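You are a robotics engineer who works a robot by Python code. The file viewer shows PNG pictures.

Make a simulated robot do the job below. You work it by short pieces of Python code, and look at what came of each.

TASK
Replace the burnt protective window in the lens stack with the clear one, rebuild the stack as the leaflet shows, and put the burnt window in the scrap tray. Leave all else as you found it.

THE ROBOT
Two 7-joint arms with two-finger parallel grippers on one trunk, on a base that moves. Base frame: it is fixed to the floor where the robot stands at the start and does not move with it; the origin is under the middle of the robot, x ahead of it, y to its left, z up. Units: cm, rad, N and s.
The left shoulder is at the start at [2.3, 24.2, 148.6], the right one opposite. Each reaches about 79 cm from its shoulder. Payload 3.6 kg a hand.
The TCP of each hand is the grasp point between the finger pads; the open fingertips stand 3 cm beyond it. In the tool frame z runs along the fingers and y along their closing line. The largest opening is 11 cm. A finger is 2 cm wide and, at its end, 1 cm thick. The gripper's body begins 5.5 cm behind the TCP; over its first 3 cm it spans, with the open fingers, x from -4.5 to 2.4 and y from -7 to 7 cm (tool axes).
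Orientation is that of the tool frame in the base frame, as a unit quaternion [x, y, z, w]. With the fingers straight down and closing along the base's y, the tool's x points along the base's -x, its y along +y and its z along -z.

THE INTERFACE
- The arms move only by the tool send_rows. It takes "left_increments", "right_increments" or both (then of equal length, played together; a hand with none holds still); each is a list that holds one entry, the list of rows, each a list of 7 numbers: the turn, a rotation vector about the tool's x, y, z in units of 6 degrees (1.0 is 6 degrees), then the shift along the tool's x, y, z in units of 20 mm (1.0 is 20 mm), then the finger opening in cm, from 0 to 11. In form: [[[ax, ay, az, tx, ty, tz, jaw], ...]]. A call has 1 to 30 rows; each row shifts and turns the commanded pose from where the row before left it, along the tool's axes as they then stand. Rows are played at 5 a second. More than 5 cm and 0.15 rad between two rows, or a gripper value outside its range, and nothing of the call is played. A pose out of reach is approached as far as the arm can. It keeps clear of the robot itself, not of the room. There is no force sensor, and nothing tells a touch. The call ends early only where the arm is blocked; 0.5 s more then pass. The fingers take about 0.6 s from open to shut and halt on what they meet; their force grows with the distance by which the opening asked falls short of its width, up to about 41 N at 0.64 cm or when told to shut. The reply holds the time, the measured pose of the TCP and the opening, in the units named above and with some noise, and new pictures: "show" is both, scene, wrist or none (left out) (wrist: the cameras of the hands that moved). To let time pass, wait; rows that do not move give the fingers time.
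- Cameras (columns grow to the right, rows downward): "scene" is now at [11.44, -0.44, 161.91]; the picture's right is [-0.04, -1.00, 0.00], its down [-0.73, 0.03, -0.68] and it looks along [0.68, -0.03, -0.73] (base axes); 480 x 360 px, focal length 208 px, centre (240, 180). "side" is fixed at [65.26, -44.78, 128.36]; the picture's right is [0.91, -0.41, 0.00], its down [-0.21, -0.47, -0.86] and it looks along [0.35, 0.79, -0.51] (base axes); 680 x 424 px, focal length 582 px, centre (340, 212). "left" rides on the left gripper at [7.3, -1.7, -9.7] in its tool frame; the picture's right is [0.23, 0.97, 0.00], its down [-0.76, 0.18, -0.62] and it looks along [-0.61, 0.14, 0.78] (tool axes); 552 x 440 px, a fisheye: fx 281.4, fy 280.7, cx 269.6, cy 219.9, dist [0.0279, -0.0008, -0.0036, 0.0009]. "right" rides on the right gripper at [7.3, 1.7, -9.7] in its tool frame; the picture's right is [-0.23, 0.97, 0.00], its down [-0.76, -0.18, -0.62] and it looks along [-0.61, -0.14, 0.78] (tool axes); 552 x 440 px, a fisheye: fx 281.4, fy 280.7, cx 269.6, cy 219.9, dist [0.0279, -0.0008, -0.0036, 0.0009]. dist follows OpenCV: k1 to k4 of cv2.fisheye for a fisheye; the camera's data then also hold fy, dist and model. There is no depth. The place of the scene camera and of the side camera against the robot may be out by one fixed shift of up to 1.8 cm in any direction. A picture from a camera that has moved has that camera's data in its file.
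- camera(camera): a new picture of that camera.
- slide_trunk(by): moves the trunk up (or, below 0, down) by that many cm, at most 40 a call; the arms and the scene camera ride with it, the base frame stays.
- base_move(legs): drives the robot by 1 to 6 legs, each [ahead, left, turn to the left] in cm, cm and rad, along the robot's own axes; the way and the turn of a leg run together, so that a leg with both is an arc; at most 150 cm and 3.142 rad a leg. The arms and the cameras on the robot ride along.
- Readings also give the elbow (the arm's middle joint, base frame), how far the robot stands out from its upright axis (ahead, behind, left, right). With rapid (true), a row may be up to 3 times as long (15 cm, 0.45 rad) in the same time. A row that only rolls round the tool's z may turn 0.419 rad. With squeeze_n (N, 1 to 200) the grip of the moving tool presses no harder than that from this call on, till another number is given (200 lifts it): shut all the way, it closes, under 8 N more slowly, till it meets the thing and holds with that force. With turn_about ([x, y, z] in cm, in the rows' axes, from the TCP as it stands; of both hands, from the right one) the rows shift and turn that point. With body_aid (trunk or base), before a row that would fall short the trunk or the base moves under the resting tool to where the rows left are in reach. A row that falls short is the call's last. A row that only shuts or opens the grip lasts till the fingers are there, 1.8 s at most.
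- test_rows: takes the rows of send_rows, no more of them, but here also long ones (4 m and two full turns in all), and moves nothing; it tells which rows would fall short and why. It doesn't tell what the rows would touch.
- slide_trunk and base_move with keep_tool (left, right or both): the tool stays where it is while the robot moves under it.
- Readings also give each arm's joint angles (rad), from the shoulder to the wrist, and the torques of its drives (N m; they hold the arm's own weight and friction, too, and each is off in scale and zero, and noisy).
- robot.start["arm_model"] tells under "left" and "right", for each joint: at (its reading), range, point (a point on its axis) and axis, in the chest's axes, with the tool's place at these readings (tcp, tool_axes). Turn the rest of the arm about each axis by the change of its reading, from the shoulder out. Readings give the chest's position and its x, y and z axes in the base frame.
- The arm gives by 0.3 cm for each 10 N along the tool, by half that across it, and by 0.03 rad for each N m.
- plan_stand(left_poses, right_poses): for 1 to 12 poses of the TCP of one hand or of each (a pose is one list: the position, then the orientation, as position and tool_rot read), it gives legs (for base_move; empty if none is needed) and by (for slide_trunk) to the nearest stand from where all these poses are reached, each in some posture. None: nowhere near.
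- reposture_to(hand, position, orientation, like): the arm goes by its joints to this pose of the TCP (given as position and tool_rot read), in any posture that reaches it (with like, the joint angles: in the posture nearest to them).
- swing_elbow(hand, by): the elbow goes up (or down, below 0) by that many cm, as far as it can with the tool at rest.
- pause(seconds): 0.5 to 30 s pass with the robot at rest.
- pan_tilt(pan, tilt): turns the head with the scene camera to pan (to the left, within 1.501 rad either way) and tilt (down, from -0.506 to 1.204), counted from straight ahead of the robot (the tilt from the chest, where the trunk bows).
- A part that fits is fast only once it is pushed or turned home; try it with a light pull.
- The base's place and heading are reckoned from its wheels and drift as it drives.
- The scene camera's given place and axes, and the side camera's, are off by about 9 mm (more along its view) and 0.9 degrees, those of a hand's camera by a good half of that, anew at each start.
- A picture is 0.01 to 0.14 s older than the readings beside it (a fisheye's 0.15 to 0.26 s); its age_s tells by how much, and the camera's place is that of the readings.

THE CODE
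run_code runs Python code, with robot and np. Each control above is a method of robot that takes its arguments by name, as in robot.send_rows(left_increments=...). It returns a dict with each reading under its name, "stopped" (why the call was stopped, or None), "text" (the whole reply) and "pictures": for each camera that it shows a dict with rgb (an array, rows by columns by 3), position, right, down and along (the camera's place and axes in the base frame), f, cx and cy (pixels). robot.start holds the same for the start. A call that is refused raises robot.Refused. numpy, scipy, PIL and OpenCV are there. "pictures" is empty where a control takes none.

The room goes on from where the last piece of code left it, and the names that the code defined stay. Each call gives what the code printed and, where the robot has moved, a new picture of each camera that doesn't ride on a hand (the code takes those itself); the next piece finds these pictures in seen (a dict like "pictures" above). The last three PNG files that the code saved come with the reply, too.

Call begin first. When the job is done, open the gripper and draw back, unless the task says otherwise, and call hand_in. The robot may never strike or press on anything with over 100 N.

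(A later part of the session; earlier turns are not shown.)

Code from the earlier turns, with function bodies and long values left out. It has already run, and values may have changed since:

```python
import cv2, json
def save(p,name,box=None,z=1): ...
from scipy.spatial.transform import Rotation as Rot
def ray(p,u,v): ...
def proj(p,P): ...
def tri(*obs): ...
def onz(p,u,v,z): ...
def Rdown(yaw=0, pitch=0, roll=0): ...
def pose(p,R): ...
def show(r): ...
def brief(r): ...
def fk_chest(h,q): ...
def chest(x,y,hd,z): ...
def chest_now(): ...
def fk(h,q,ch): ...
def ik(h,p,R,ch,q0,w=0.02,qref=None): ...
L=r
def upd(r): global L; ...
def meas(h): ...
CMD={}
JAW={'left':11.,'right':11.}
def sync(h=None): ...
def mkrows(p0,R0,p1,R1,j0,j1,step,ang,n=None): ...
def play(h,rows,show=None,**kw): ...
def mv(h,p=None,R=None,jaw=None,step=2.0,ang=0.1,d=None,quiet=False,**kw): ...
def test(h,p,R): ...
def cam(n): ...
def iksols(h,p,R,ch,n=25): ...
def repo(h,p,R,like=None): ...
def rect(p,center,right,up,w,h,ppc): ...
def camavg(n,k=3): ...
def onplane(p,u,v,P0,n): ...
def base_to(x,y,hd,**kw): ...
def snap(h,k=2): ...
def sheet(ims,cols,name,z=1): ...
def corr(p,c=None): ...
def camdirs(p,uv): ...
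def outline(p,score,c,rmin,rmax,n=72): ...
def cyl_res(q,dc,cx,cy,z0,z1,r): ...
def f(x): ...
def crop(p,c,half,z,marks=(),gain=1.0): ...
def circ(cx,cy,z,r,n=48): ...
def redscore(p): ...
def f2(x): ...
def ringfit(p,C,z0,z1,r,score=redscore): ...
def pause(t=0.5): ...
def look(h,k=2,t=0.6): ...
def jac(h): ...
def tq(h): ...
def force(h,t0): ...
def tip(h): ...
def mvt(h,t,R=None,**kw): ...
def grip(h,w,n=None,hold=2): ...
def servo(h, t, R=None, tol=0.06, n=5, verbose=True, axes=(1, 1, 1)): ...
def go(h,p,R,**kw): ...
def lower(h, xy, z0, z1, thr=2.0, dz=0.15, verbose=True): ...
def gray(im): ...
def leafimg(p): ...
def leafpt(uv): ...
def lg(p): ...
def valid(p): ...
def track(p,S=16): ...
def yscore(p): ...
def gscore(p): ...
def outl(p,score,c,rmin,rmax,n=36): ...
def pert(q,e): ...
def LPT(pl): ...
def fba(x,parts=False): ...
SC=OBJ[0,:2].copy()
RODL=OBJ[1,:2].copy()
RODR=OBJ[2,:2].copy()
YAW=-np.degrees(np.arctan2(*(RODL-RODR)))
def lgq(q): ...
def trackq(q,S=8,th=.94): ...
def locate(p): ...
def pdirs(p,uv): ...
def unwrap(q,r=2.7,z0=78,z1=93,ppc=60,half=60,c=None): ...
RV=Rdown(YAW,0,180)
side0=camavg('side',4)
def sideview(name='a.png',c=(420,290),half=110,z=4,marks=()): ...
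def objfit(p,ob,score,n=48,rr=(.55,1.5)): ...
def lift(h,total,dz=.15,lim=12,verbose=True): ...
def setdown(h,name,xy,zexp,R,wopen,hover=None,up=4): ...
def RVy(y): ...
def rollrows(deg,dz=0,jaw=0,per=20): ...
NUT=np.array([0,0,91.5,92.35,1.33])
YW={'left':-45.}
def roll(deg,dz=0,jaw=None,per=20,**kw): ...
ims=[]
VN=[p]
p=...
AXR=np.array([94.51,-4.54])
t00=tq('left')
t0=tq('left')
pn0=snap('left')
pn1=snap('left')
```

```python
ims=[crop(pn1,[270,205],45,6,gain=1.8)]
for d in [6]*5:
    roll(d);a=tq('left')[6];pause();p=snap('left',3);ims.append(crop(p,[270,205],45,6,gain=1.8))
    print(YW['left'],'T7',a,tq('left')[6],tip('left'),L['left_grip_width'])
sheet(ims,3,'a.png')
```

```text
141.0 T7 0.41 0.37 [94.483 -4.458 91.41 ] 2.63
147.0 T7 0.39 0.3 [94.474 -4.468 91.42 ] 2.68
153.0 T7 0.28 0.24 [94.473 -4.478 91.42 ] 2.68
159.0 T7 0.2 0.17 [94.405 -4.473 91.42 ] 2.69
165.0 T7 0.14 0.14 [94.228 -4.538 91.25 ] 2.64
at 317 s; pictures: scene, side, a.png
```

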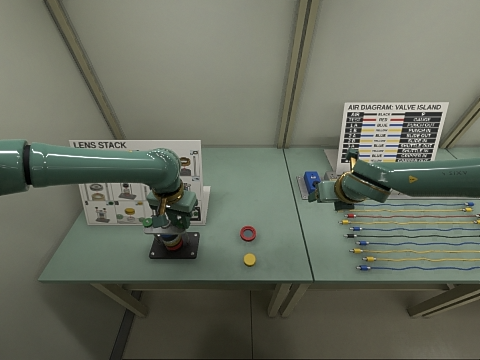

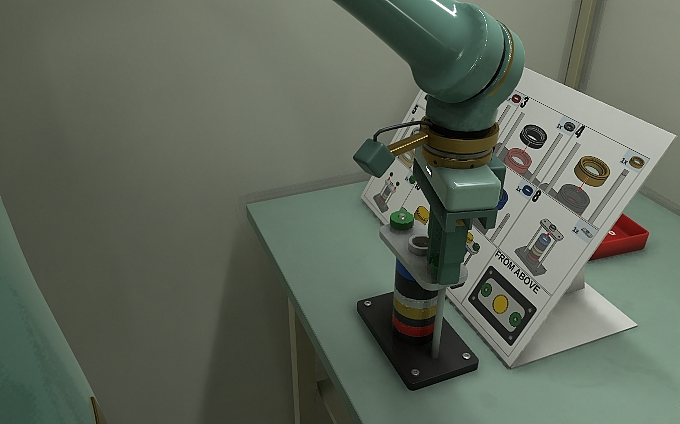

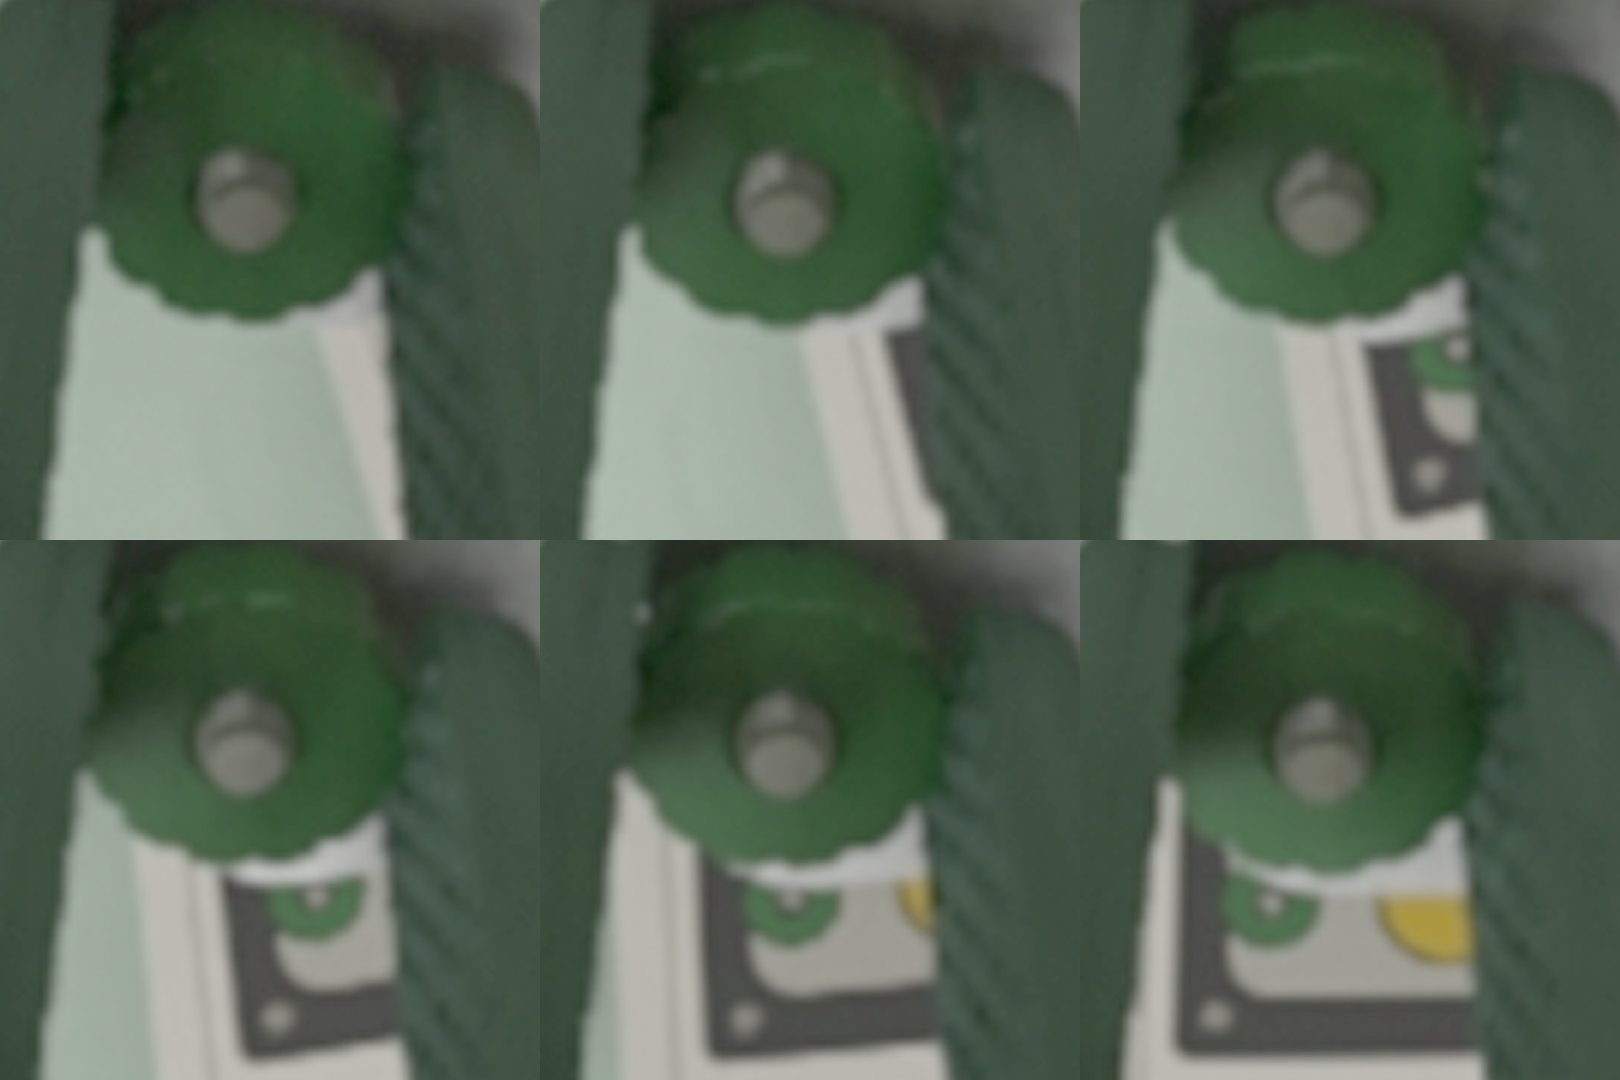

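```python
grip('left',3.6);roll(-210,per=23);servo('left',[94.47,-4.52,91.28],tol=.07)
t00=tq('left');grip('left',0,200);t0=tq('left');print('after grip',tip('left'),force('left',t00),t0[6])
def yawnow():
    Rm=meas('left')[1];return round(float(np.degrees(np.arctan2(Rm[1,0],Rm[0,0]))),1)
for d in [2,2,2,3,3,3,5,5,5]:
    roll(d);a=tq('left')[6];pause()
    print(YW['left'],yawnow(),'T7',a,tq('left')[6],tip('left'),force('left',t0),L['left_grip_width'])
```

```text
grip 3.64
tip [94.428 -4.477 91.26 ] err [-0.042  0.043 -0.02 ] its 1
grip 2.62
after grip [94.442 -4.474 91.28 ] [-1.493  0.86  -0.457] 0.01
-43.0 -43.2 T7 0.29 0.27 [94.452 -4.484 91.28 ] [ 2.782 -0.436  2.359] 2.61
-41.0 -41.7 T7 0.36 0.32 [94.454 -4.498 91.28 ] [-0.284 -0.46   2.885] 2.61
-39.0 -39.8 T7 0.48 0.5 [94.442 -4.494 91.28 ] [-0.396 -0.394  3.168] 2.62
-36.0 -36.7 T7 0.55 0.48 [94.411 -4.489 91.28 ] [-0.726 -3.5    3.092] 2.62
-33.0 -33.5 T7 0.47 0.44 [94.413 -4.494 91.28 ] [-0.115 -3.988  2.168] 2.62
-30.0 -30.7 T7 0.43 0.43 [94.417 -4.502 91.28 ] [-0.902 -3.538  3.416] 2.62
-25.0 -25.4 T7 0.39 0.3 [94.397 -4.513 91.28 ] [-0.588 -3.824  3.083] 2.62
-20.0 -20.3 T7 0.28 0.27 [94.397 -4.524 91.28 ] [ 0.543 -4.362  2.558] 2.62
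-15.0 -15.5 T7 0.26 0.21 [94.385 -4.539 91.28 ] [-0.407 -3.843  3.405] 2.62
at 333 s; pictures: scene, side
```

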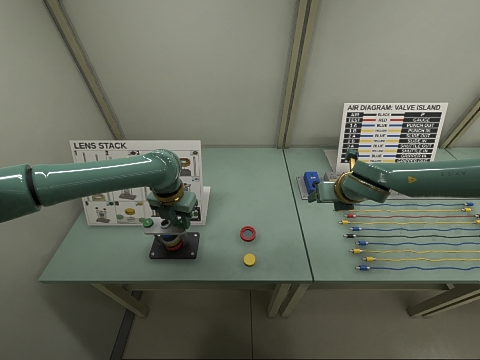

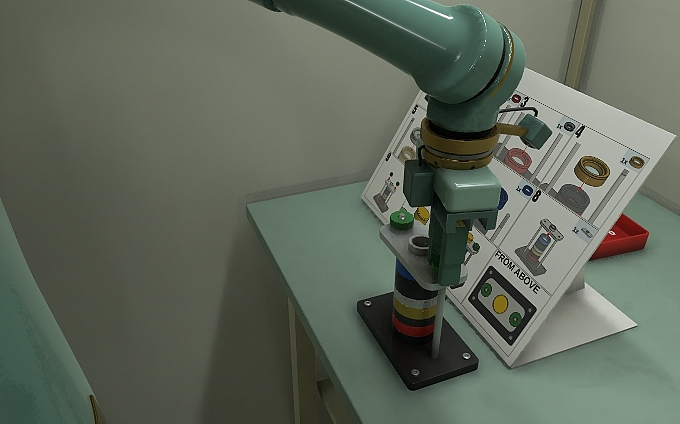

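```python
ims=[crop(snap('left'),[270,205],45,6,gain=1.8)];TURN={'R':30}
for d in [10,10,10,15,15,30,30,30,30,30,30,30]:
    roll(d);a=tq('left')[6];pause();TURN['R']+=d
    print(YW['left'],yawnow(),'T7',a,tq('left')[6],tip('left'),force('left',t0),L['left_grip_width'])
    if YW['left'] in(5,30,105,195,255):ims.append(crop(snap('left'),[270,205],45,6,gain=1.8))
sheet(ims,3,'a.png')
```

```text
-5.0 -5.3 T7 0.17 0.12 [94.363 -4.488 91.25 ] [-0.214 -4.078  3.146] 2.62
5.0 5.0 T7 0.18 0.15 [94.365 -4.522 91.25 ] [ 0.088 -4.054  2.638] 2.62
15.0 14.7 T7 0.21 0.2 [94.366 -4.549 91.25 ] [-0.811 -6.128  0.809] 2.62
30.0 29.9 T7 0.16 0.14 [94.41  -4.616 91.28 ] [ 0.393 -6.464  2.017] 2.62
45.0 45.0 T7 0.11 0.05 [94.436 -4.651 91.28 ] [-1.539 -5.103  4.639] 2.62
75.0 75.2 T7 0.16 0.05 [94.55  -4.643 91.22 ] [ 0.187 -5.027  4.343] 2.62
105.0 105.0 T7 0.1 0.11 [94.555 -4.654 91.2  ] [ 3.305 -5.433  3.116] 2.62
135.0 135.1 T7 0.08 0.06 [94.797 -4.717 91.21 ] [ 3.537 -5.699  3.728] 2.62
165.0 165.1 T7 0.02 0.02 [94.686 -4.661 91.43 ] [ 2.826 -2.83   6.531] 2.62
195.0 -164.8 T7 0.08 0.05 [94.727 -4.525 91.27 ] [ 1.894 -1.488  7.317] 2.62
225.0 -134.7 T7 0.06 -0.01 [94.741 -4.475 91.35 ] [0.896 1.558 8.659] 2.62
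255.0 -104.9 T7 0.05 -0.02 [94.7   -4.443 91.34 ] [-2.734  0.81   9.325] 2.62
at 347 s; pictures: scene, side, a.png
```

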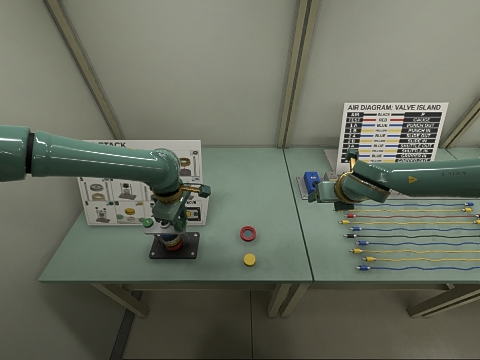

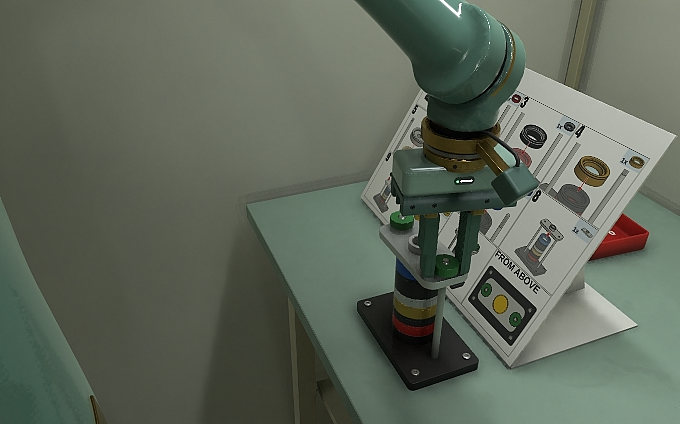

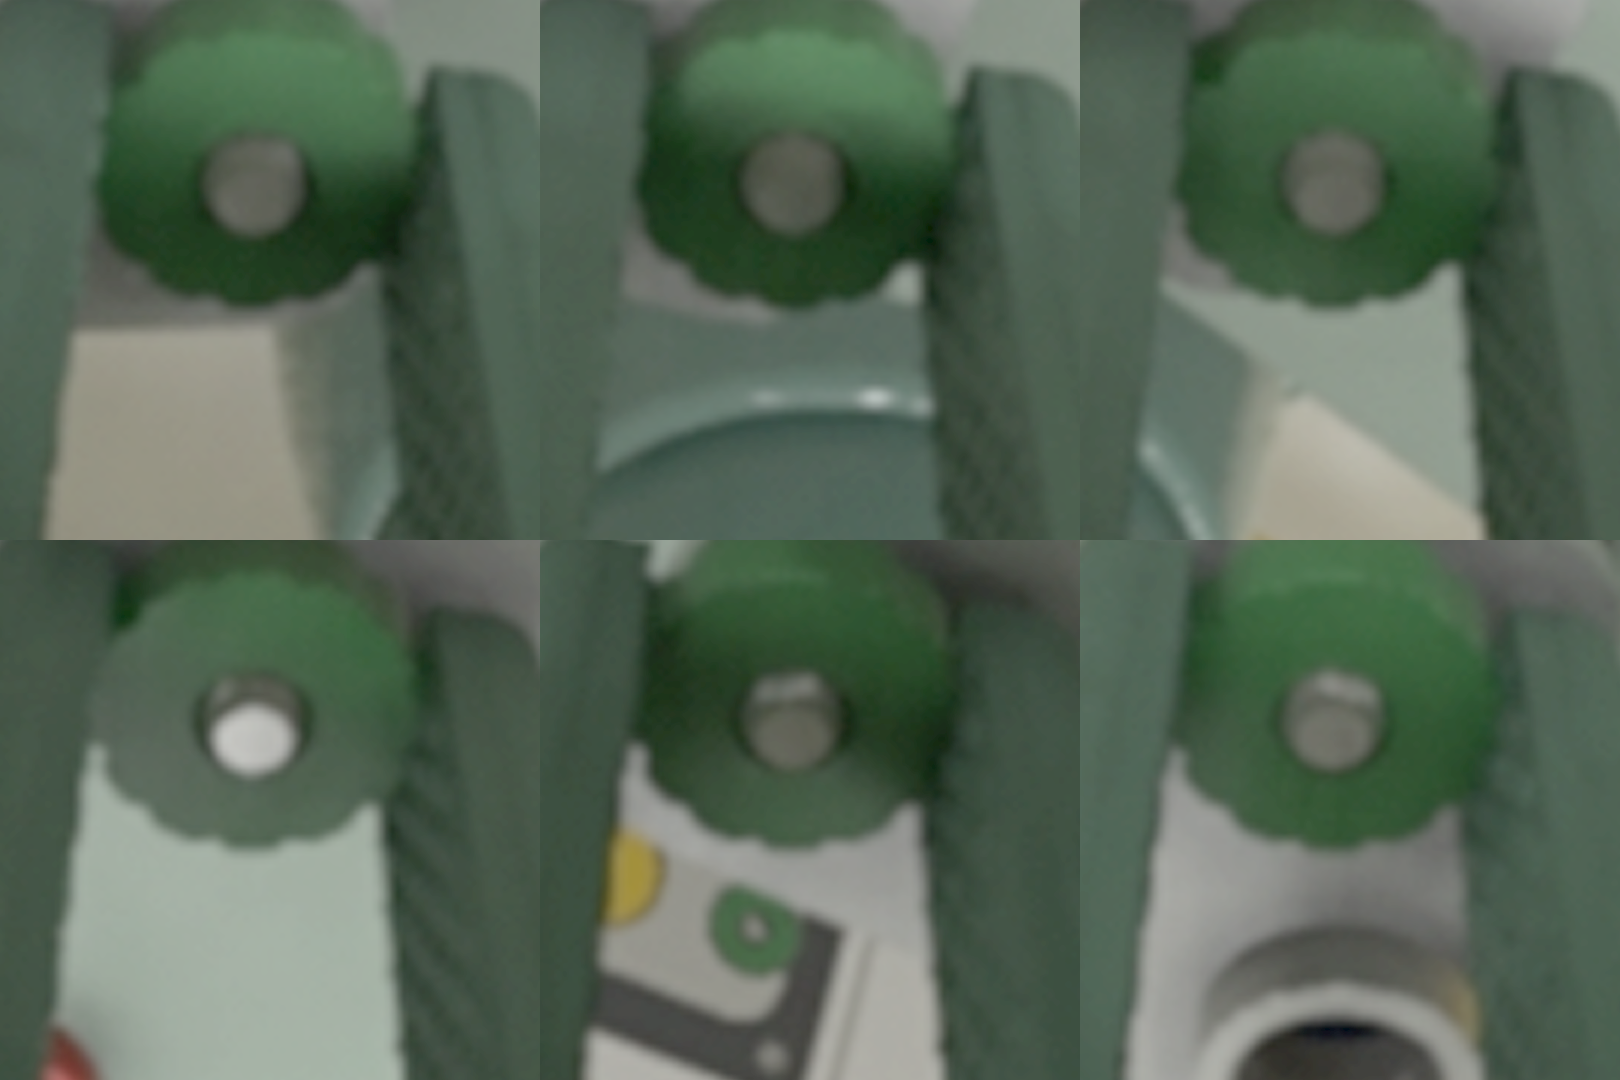

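```python
print(CMD['left'][0][2]-3)
for i in range(5):
    mv('left',d=[0,0,.1],quiet=True);pause();print(round(CMD['left'][0][2]-3,2),tip('left'),force('left',t0))
t1=tq('left');grip('left',3.6);print('after release',tip('left'),force('left',t0))
a=sideview(None,(445,262),30,12)
sheet([crop(side0,(445,262),30,12,gain=1.3),a],2,'a.png')
```

```text
91.19599159749605
91.3 [94.7   -4.443 91.34 ] [-0.533  1.488  6.186]
91.4 [94.7   -4.443 91.34 ] [-1.091 -0.1    5.179]
91.5 [94.696 -4.438 91.34 ] [-0.857  1.418  2.768]
91.6 [94.696 -4.438 91.35 ] [ 0.104  0.704 -0.374]
91.7 [94.692 -4.433 91.35 ] [-0.146  0.162 -1.888]
grip 3.6
after release [94.343 -4.433 91.62 ] [-4.996  0.764  5.896]
at 353 s; pictures: scene, side, a.png
```

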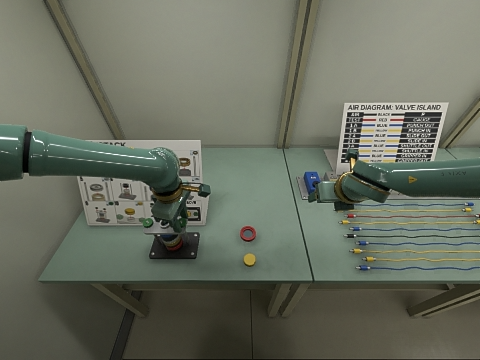

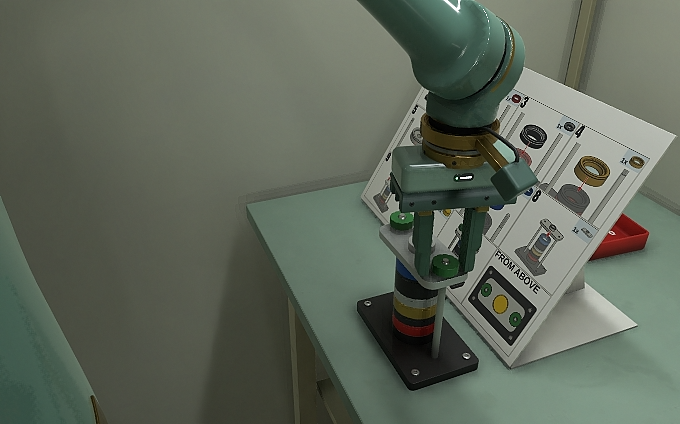

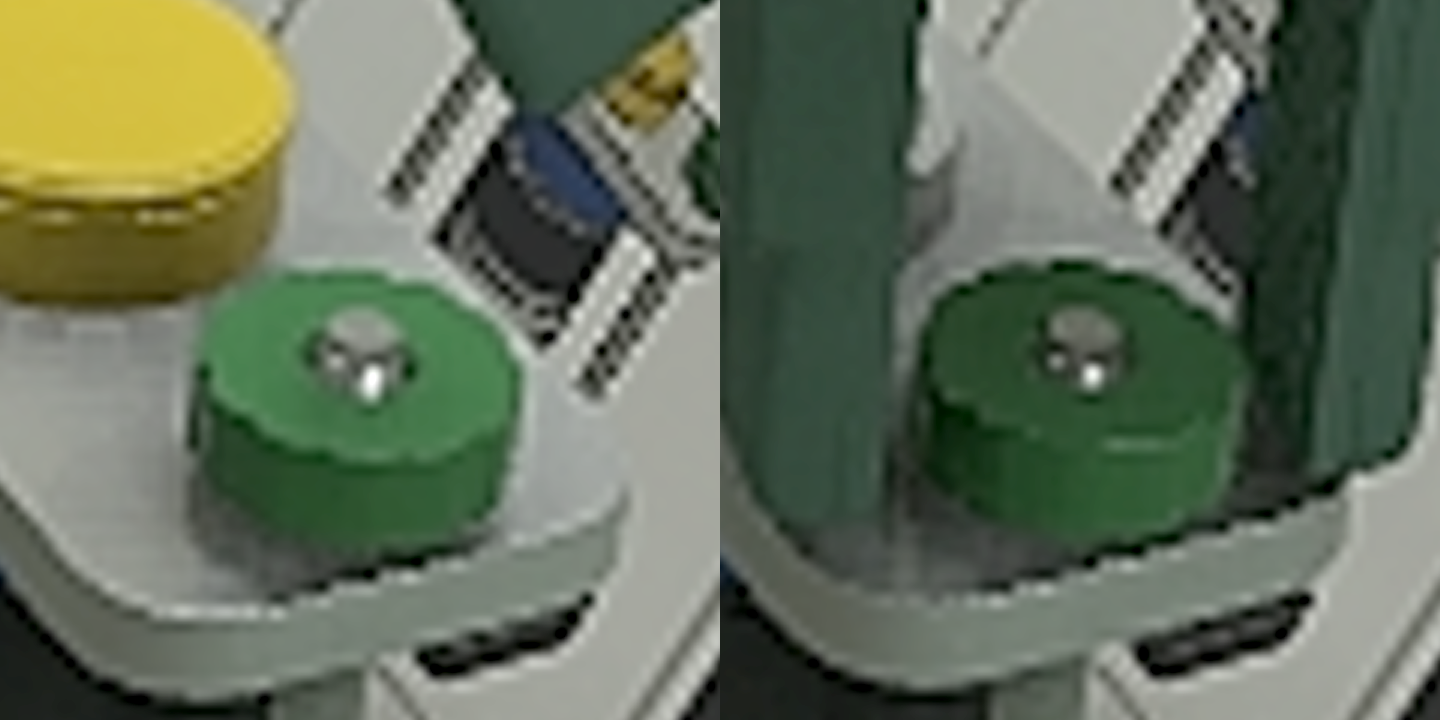

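```python
AX={'R':np.array([94.56,-4.55])};PITCH=.125
def unstroke(k,sq=22):
    z=91.3+TURN[k]/360*PITCH
    roll(-45-YW['left'],per=23,jaw=3.6);servo('left',[*AX[k],z],RVy(-45),tol=.07,n=3,verbose=False)
    grip_('left',0,sq);w0=L['left_grip_width'];a=tip('left')
    roll(150,dz=150/360*PITCH,per=20);m=tip('left');T=tq('left')[6];roll(150,dz=150/360*PITCH,per=20);pause();TURN[k]+=300
    b=tip('left');t0=tq('left');mv('left',d=[0,0,.4],quiet=True);pause();c=tip('left');F=force('left',t0)
    print(k,TURN[k],'w',w0,L['left_grip_width'],'a',a,'m',m,'b',b,'T',T,'pull dz %.2f F %.1f'%(c[2]-b[2],F[2]))
    if c[2]-b[2]>.2 and F[2]>-4: return True
    mv('left',d=[0,0,-.4],quiet=True);grip_('left',3.6);return False
def grip_(h,w,n=None):
    kw={} if n is None else {'squeeze_n':n}
    play(h,[[0,0,0,0,0,0,w]]*2,**kw);JAW[h]=w;pause()
for i in range(4):
    if unstroke('R'):print('free');break
sheet([crop(snap('left'),[270,205],45,8,gain=1.8),sideview(None,(445,262),30,12)],2,'a.png')
```

```text
R 600 w 2.62 2.62 a [94.534 -4.498 91.38 ] m [94.658 -4.709 91.51 ] b [94.587 -4.457 91.49 ] T 0.03 pull dz 0.00 F -7.6
R 900 w 2.62 2.62 a [94.644 -4.614 91.5  ] m [94.55  -4.463 91.67 ] b [94.572 -4.439 91.69 ] T 0.03 pull dz 0.00 F -8.1
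R 1200 w 2.63 2.63 a [94.413 -4.473 91.5  ] m [94.676 -4.642 91.62 ] b [94.615 -4.446 91.57 ] T 0.06 pull dz 0.00 F -10.5
R 1500 w 2.64 2.64 a [94.659 -4.545 91.58 ] m [94.558 -4.459 91.61 ] b [94.533 -4.52  91.91 ] T 0.08 pull dz 0.42 F 0.2
free
at 412 s; pictures: scene, side, a.png
```

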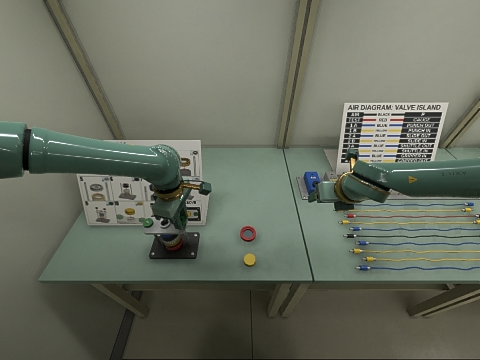

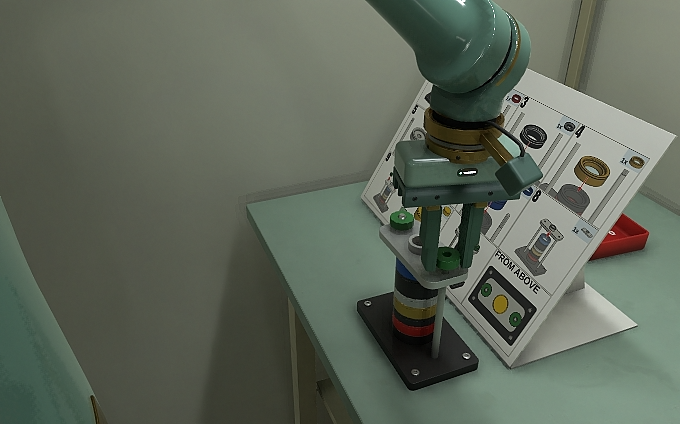

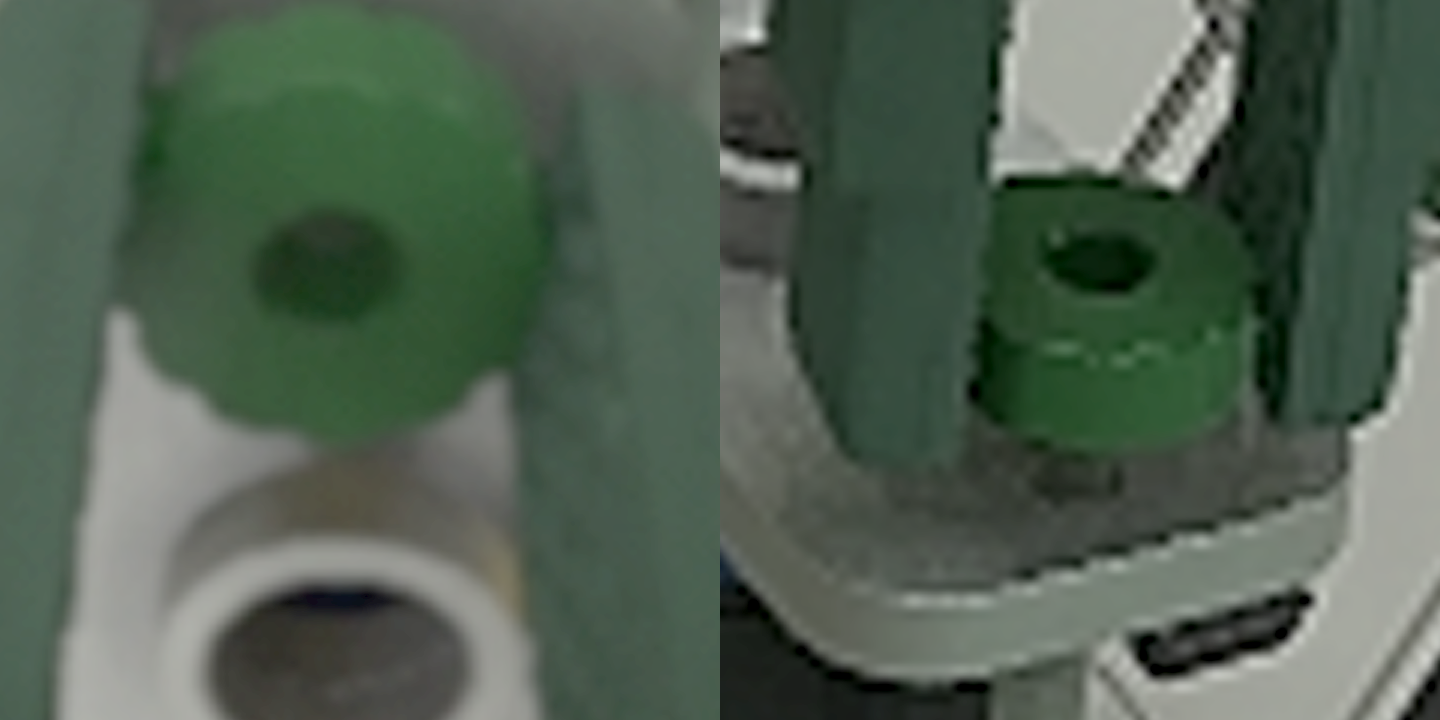

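```python
lift('left',1.5,dz=.3)
mv('left',d=[0,0,1.5],step=1);pause()
pnutR=look('left',3)
sheet([crop(pnutR,[270,195],50,8,gain=1.8),sideview(None,(447,245),40,10)],2,'a.png')
```

```text
[[94.633 -4.79  92.39  -0.235 -0.024 -0.575  2.64 ]
 [94.533 -4.66  92.89  -0.347  0.543 -0.209  2.64 ]
 [94.493 -4.7   93.1   -0.124  0.374 -0.322  2.64 ]
 [94.643 -4.63  93.37  -0.254  0.603 -0.118  2.64 ]
 [94.683 -4.69  93.71  -0.719  0.848  0.706  2.64 ]]
left at [94.63 -4.76 98.18] err [-0.033 -0.096  0.127] rot [0.182 0.14  0.046] w 2.64
at 420 s; pictures: scene, side, a.png
```

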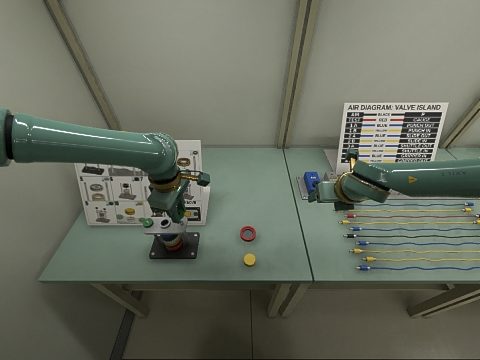

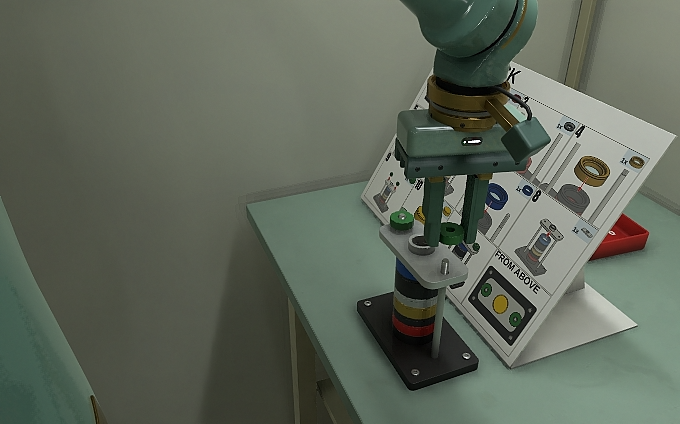

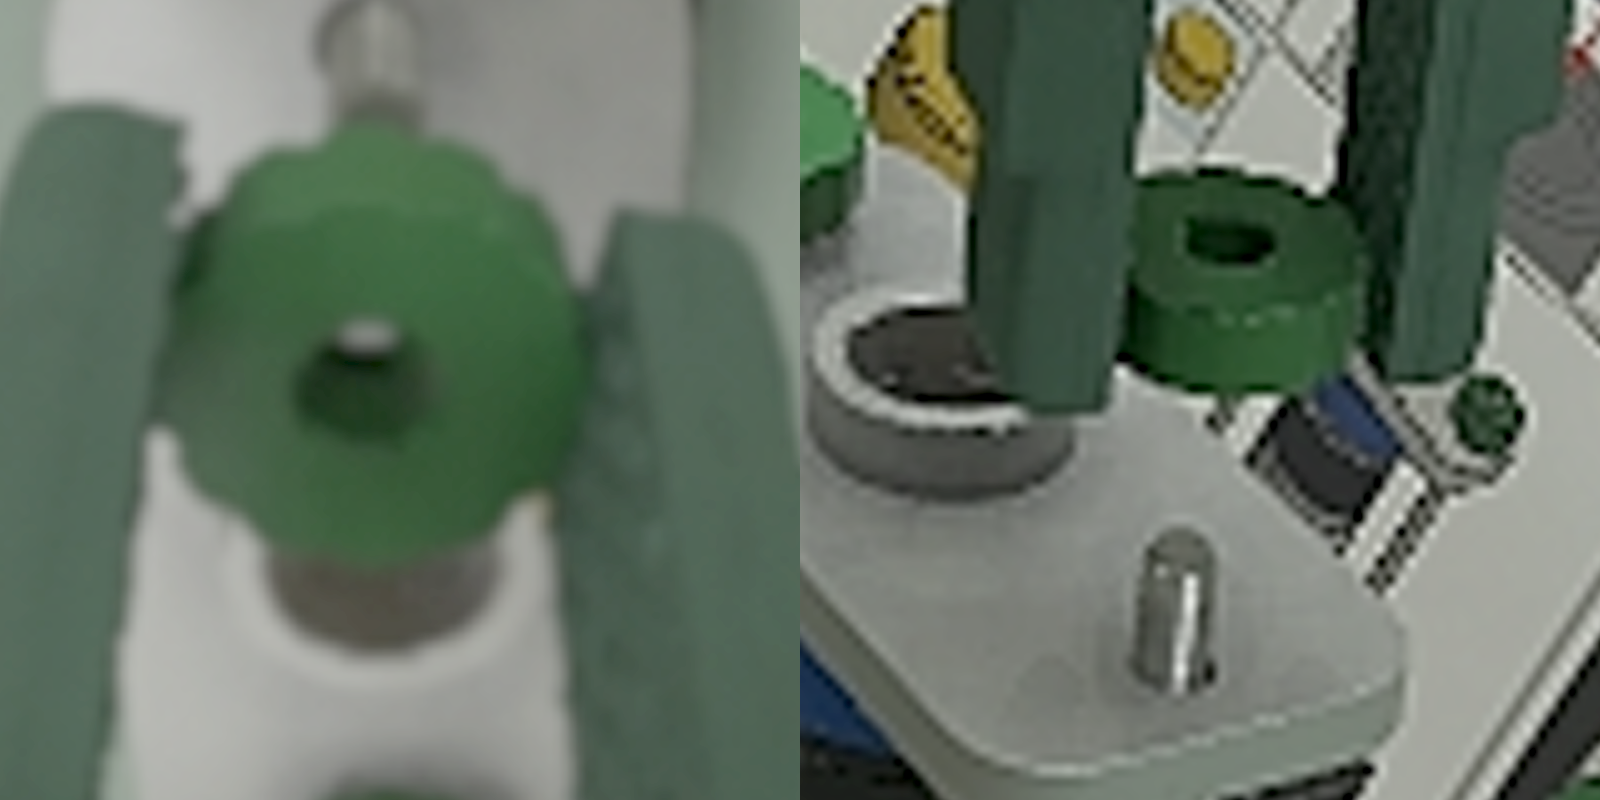

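```python
mv('left',d=[0,0,1.5],quiet=True);roll(YAW-YW['left'],per=15)
p=setdown('left','nutR',[88.5,-17],78.15,RV,3.8);pa=p
mvt('left',[88.5,-17,97],step=2.5,quiet=True)
mvt('left',[*RODL,97],RVy(-45),step=2.5,jaw=3.6);YW['left']=-45.;print(L['left_joint angles'],L['left_elbow'])
print(robot.test_rows(left_increments=[rollrows(300,0,3.6)])['text'])
sheet([pa['rgb']],1,'a.png',1.5)
```

```text
down at [ 88.56  -17.092  78.13 ] F [-0.918  1.973  3.485] expected 78.15
grip 3.86
left at [ 94.86   5.31 100.15] err [-0.007  0.267  0.15 ] rot [-0.044 -0.106 -0.178] w 3.62
[1.307, 0.86, -1.415, 1.688, 1.909, -1.808, -2.532] [73.33, 24.33, 121.81]
every row is in reach
at 447 s; pictures: scene, side, a.png
```

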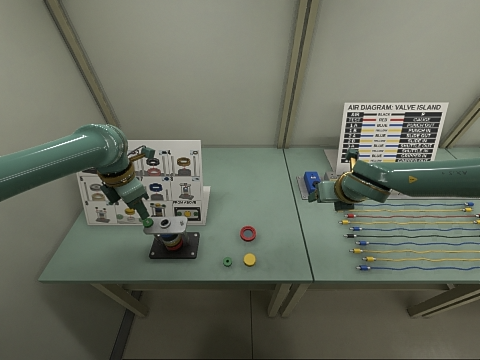

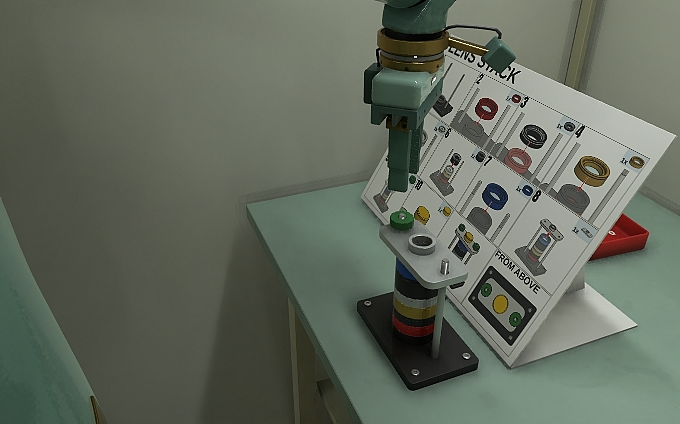

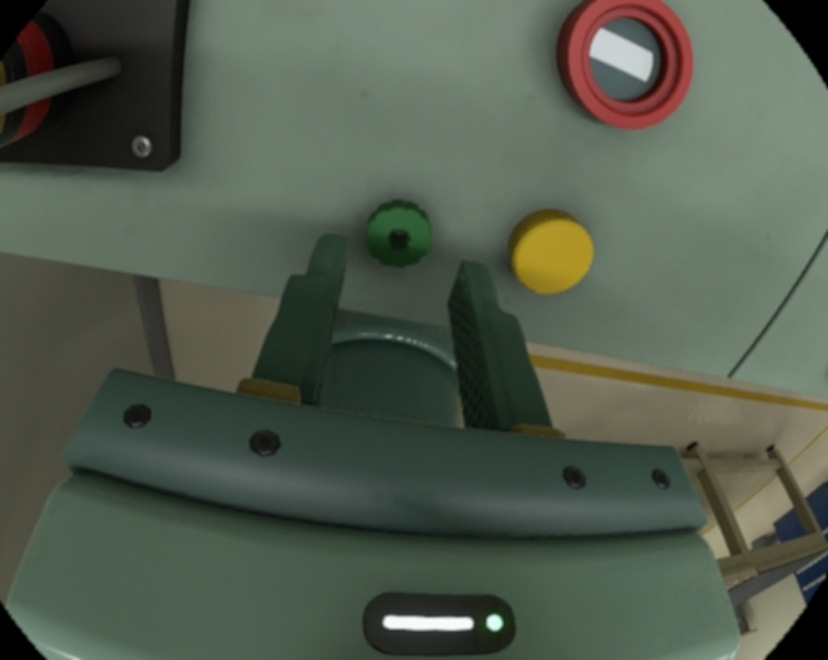

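```python
est=[]
servo('left',[*RODL,93.2],verbose=False)
for i in range(3):
    p=look('left');f_=objfit(p,np.r_[RODL,91.4,92.3,1.33],gscore);print(YW,tip('left'),f_[:2]);est.append(f_[0])
    if i<2:roll(120,per=23)
AX['L']=np.mean(est,0);print(AX)
roll(-240,per=23);servo('left',[*AX['L'],91.28],RVy(-45),tol=.07)
grip('left',0,200);t0=tq('left');TURN['L']=0
for d in [3,3,3,3,3,5,5,5,10,10,10]:
    roll(d);a=tq('left')[6];pause();TURN['L']+=d
    print(YW['left'],yawnow(),'T7',a,tq('left')[6],tip('left'),force('left',t0),L['left_grip_width'])
```

```text
{'left': -45.0} [94.868  5.023 93.21 ] (array([94.948,  4.988]), 0.022738790557822353)
{'left': 75.0} [94.874  4.995 93.16 ] (array([94.869,  5.097]), 0.019704664153580853)
{'left': 195.0} [94.842  5.178 93.24 ] (array([94.771,  5.057]), 0.04998428260599175)
{'R': array([94.56, -4.55]), 'L': array([94.863,  5.048])}
tip [94.908  5.054 91.31 ] err [0.045 0.007 0.03 ] its 1
grip 2.62
-42.0 -42.7 T7 0.36 0.24 [94.84   5.051 91.13 ] [-2.294  2.145  0.631] 2.62
-39.0 -39.6 T7 0.35 0.33 [94.84   5.061 91.13 ] [-2.049  2.35   0.503] 2.62
-36.0 -36.6 T7 0.26 0.27 [94.846  5.059 91.14 ] [-0.382 -0.015  1.18 ] 2.62
-33.0 -33.2 T7 0.27 0.29 [94.848  5.054 91.14 ] [ 0.26  -0.478  0.718] 2.62
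-30.0 -30.4 T7 0.22 0.27 [94.848  5.054 91.14 ] [ 1.045 -0.534  0.301] 2.62
-25.0 -25.1 T7 0.14 0.07 [94.856  5.059 91.14 ] [ 1.824 -0.517  0.039] 2.62
-20.0 -19.9 T7 0.05 0.02 [94.839  5.054 91.14 ] [ 1.486 -0.456  0.98 ] 2.62
-15.0 -15.1 T7 0.01 0.06 [94.839  5.064 91.14 ] [ 1.92  -0.556  0.473] 2.62
-5.0 -5.2 T7 0.06 0.02 [94.84   5.064 91.15 ] [-1.331 -0.434  0.524] 2.62
5.0 5.0 T7 0.08 -0.02 [94.84   5.064 91.15 ] [ 0.244 -0.445 -1.477] 2.62
15.0 14.9 T7 0.07 0.09 [94.842  5.058 91.15 ] [-3.176 -0.104  1.871] 2.62
at 475 s; pictures: scene, side
```

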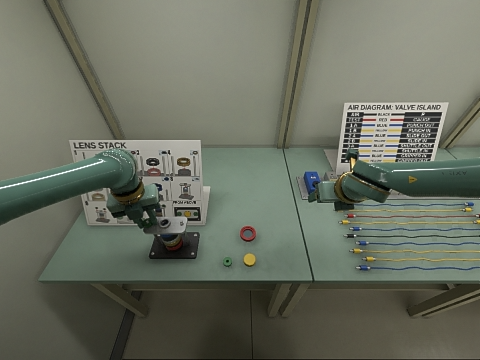

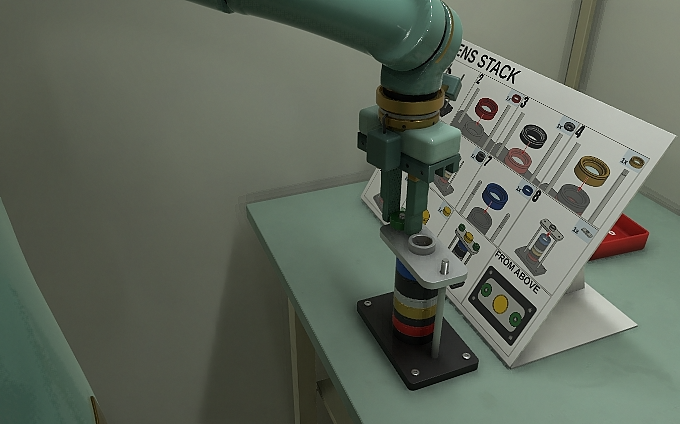

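```python
roll(240,dz=240/360*PITCH+.05);TURN['L']+=240;pause();print(tip('left'),L['left_grip_width']);grip_('left',3.6)
for i in range(5):
    if unstroke('L'):print('free');break
sheet([crop(snap('left'),[270,205],45,8,gain=1.8),sideview(None,(402,215),30,12)],2,'a.png')
```

```text
[94.818  5.089 91.39 ] 2.62
L 600 w 2.63 2.63 a [94.911  4.99  91.51 ] m [94.951  5.012 91.46 ] b [94.939  5.062 91.68 ] T 0.04 pull dz 0.01 F -10.4
L 900 w 2.64 2.64 a [94.846  5.082 91.6  ] m [94.864  5.055 91.65 ] b [94.851  5.058 91.63 ] T 0.06 pull dz 0.00 F -9.5
L 1200 w 2.61 2.61 a [94.951  5.04  91.5  ] m [94.965  5.016 91.55 ] b [94.802  4.981 91.77 ] T 0.02 pull dz 0.00 F -9.2
L 1500 w 2.64 2.64 a [94.764  5.102 91.77 ] m [94.751  5.122 91.81 ] b [94.91   5.103 91.85 ] T 0.07 pull dz 0.46 F -1.6
free
at 544 s; pictures: scene, side, a.png
```

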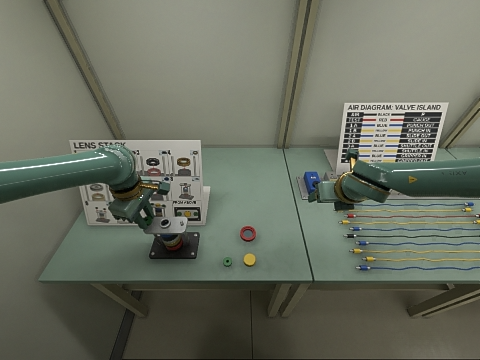

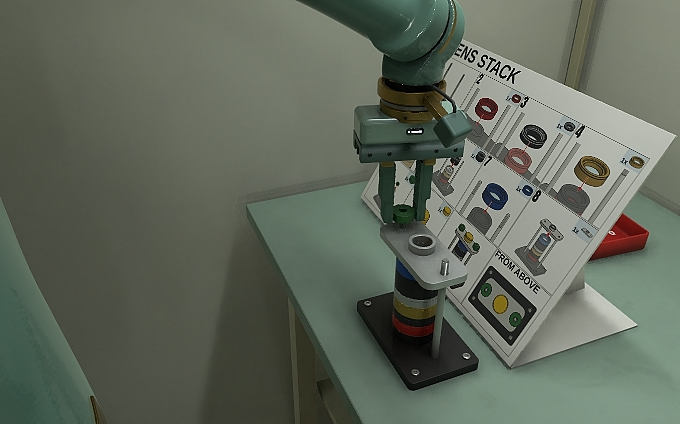

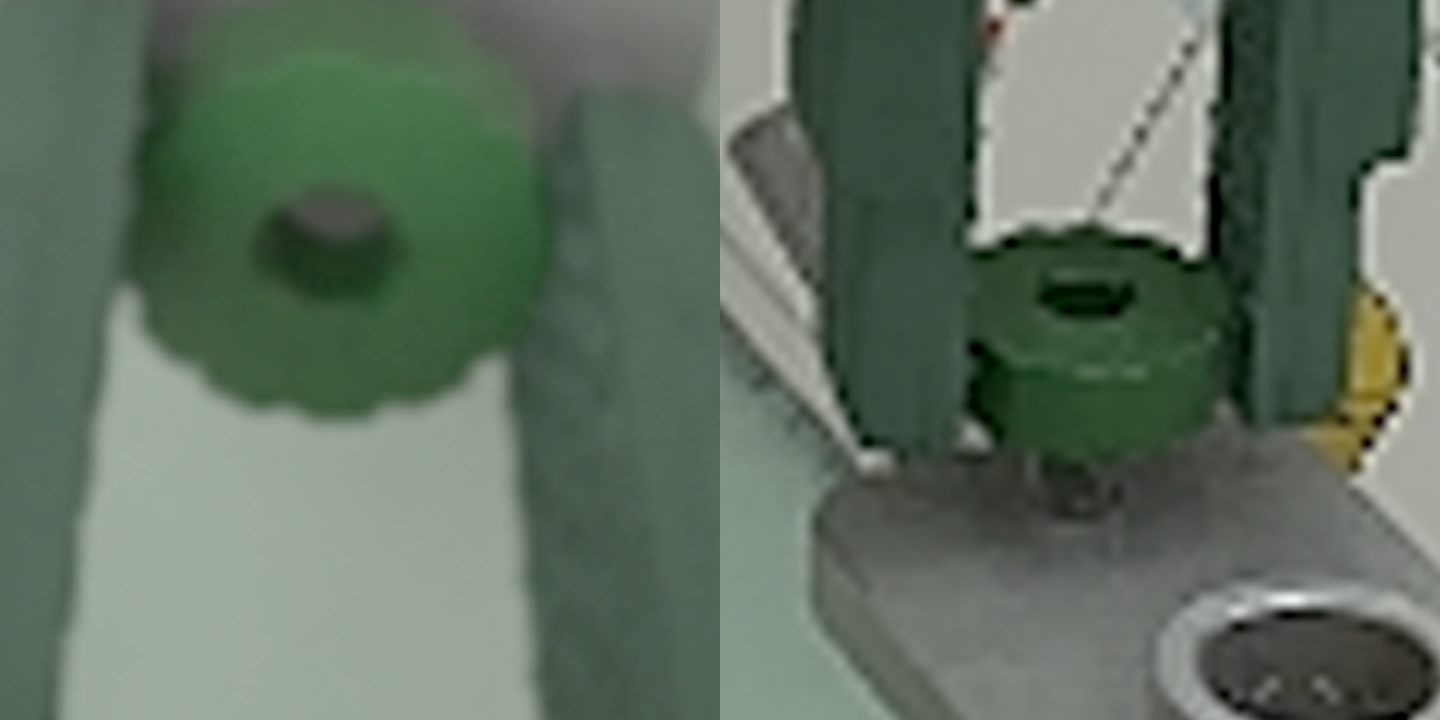

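```python
lift('left',1.5,dz=.3,verbose=False);mv('left',d=[0,0,3],step=1,quiet=True);roll(YAW-YW['left'],per=15)
pa=setdown('left','nutL',[94,-16.5],78.15,RV,3.8)
mvt('left',[94,-16.5,97],step=2.5,quiet=True)
VP=[]
for t,R in[([95,-3,96],Rdown(YAW,30,180)),([95,4,96],Rdown(YAW,30,180)),([92,0,95],Rdown(YAW,55,180)),([94.7,0.3,95.5],Rdown(60,20,180))]:
    go('left',np.array(t)-3*R[:,2],R,jaw=8,step=2.5,quiet=True);VP.append(locate(look('left',3)));print(VP[-1]['n'],VP[-1]['e'][:3])
sheet([rect(q,[*SC,91.17],[0,-1,0],[1,0,0],16,9,55) for q in VP],2,'a.png');save(pa,'b.png')
```

```text
down at [ 93.974 -16.354  78.4  ] F [0.916 0.683 6.755] expected 78.15
grip 3.81
68 [-0.067  0.148  0.017]
76 [0.013 0.08  0.037]
78 [-0.062 -0.016 -0.007]
50 [0.103 0.127 0.005]
at 582 s; pictures: scene, side, a.png, b.png
```

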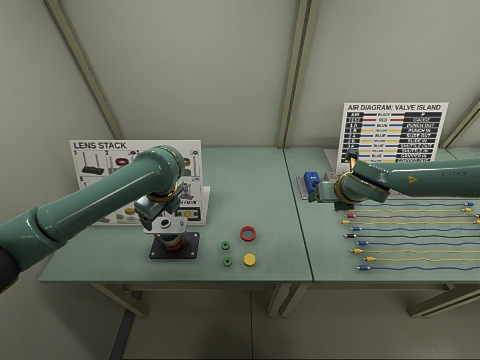

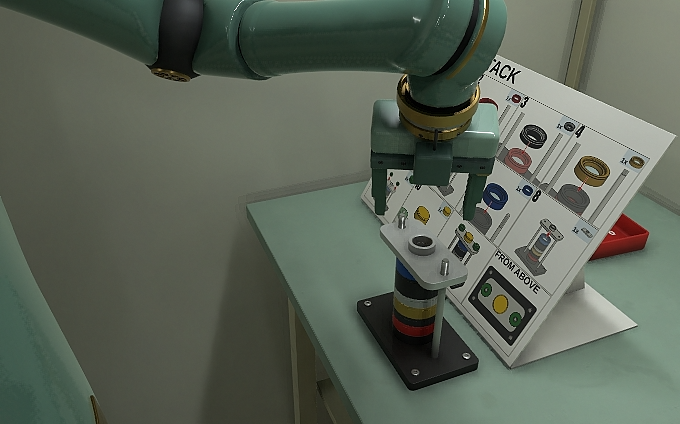

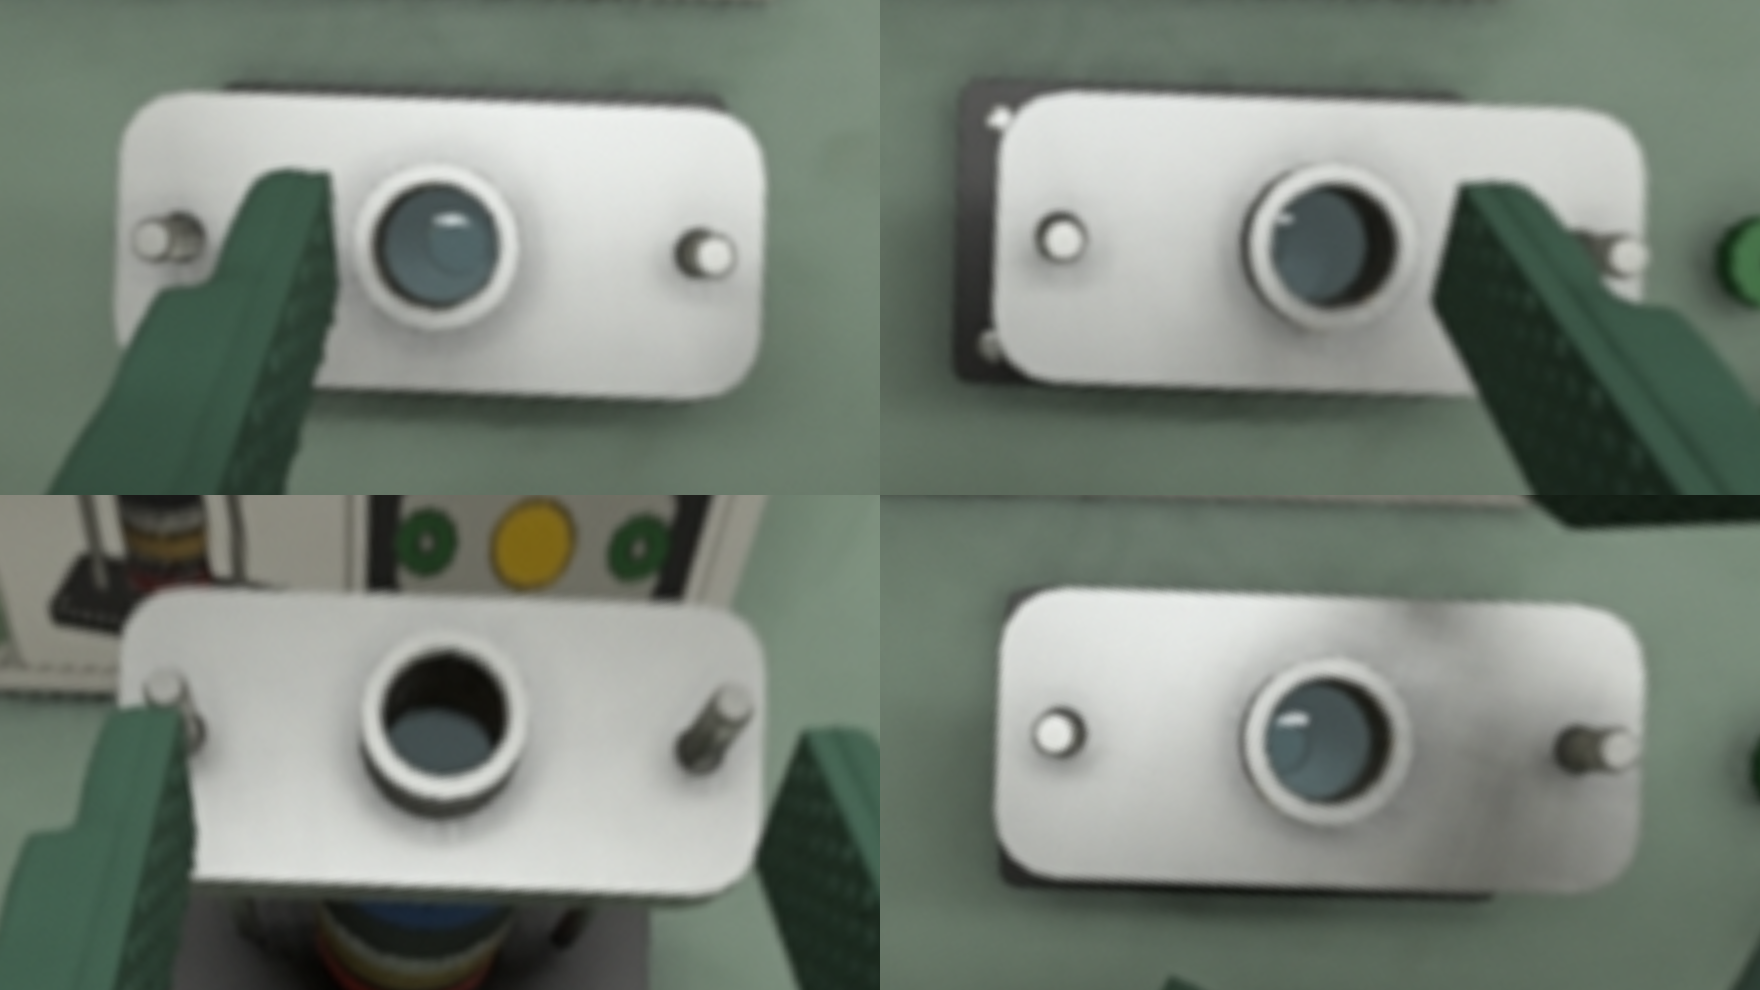

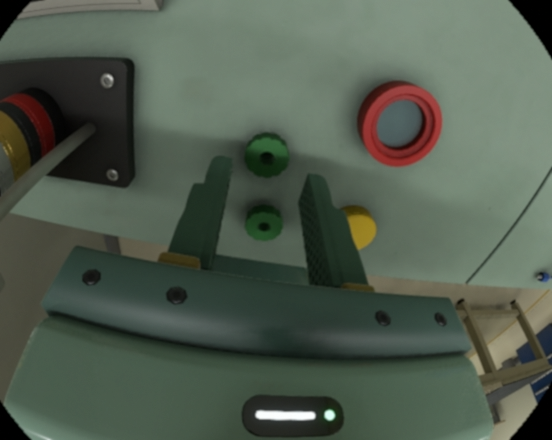

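```python
RPL=RVy(YAW+90)
mvt('left',[*SC,95],RPL,jaw=6.4,step=1.5);print(L['left_joint angles'],L['left_elbow'])
servo('left',[*SC,92.0]);p=look('left',3);q=corr(p)
a=rect(q,[*SC,91.17],[0,-1,0],[1,0,0],16,9,55);cv2.drawMarker(a,(440,247),(255,0,0))
for P in(RODL,RODR):cv2.drawMarker(a,(int(440-(P[1]-SC[1])*55),int(247-(P[0]-SC[0])*55)),(255,0,0))
save(a,'a.png');save(p,'b.png',z=1.5)
```

```text
left at [94.56  0.43 98.48] err [-0.17  0.12  0.48] rot [ 0.002  0.162 -0.107] w 6.45
[0.913, 0.618, -0.888, 1.674, 1.82, -2.258, 0.009] [72.83, 19.31, 112.69]
tip [94.846  0.366 91.99 ] err [ 0.116  0.056 -0.01 ] its 4
at 591 s; pictures: scene, side, a.png, b.png
```

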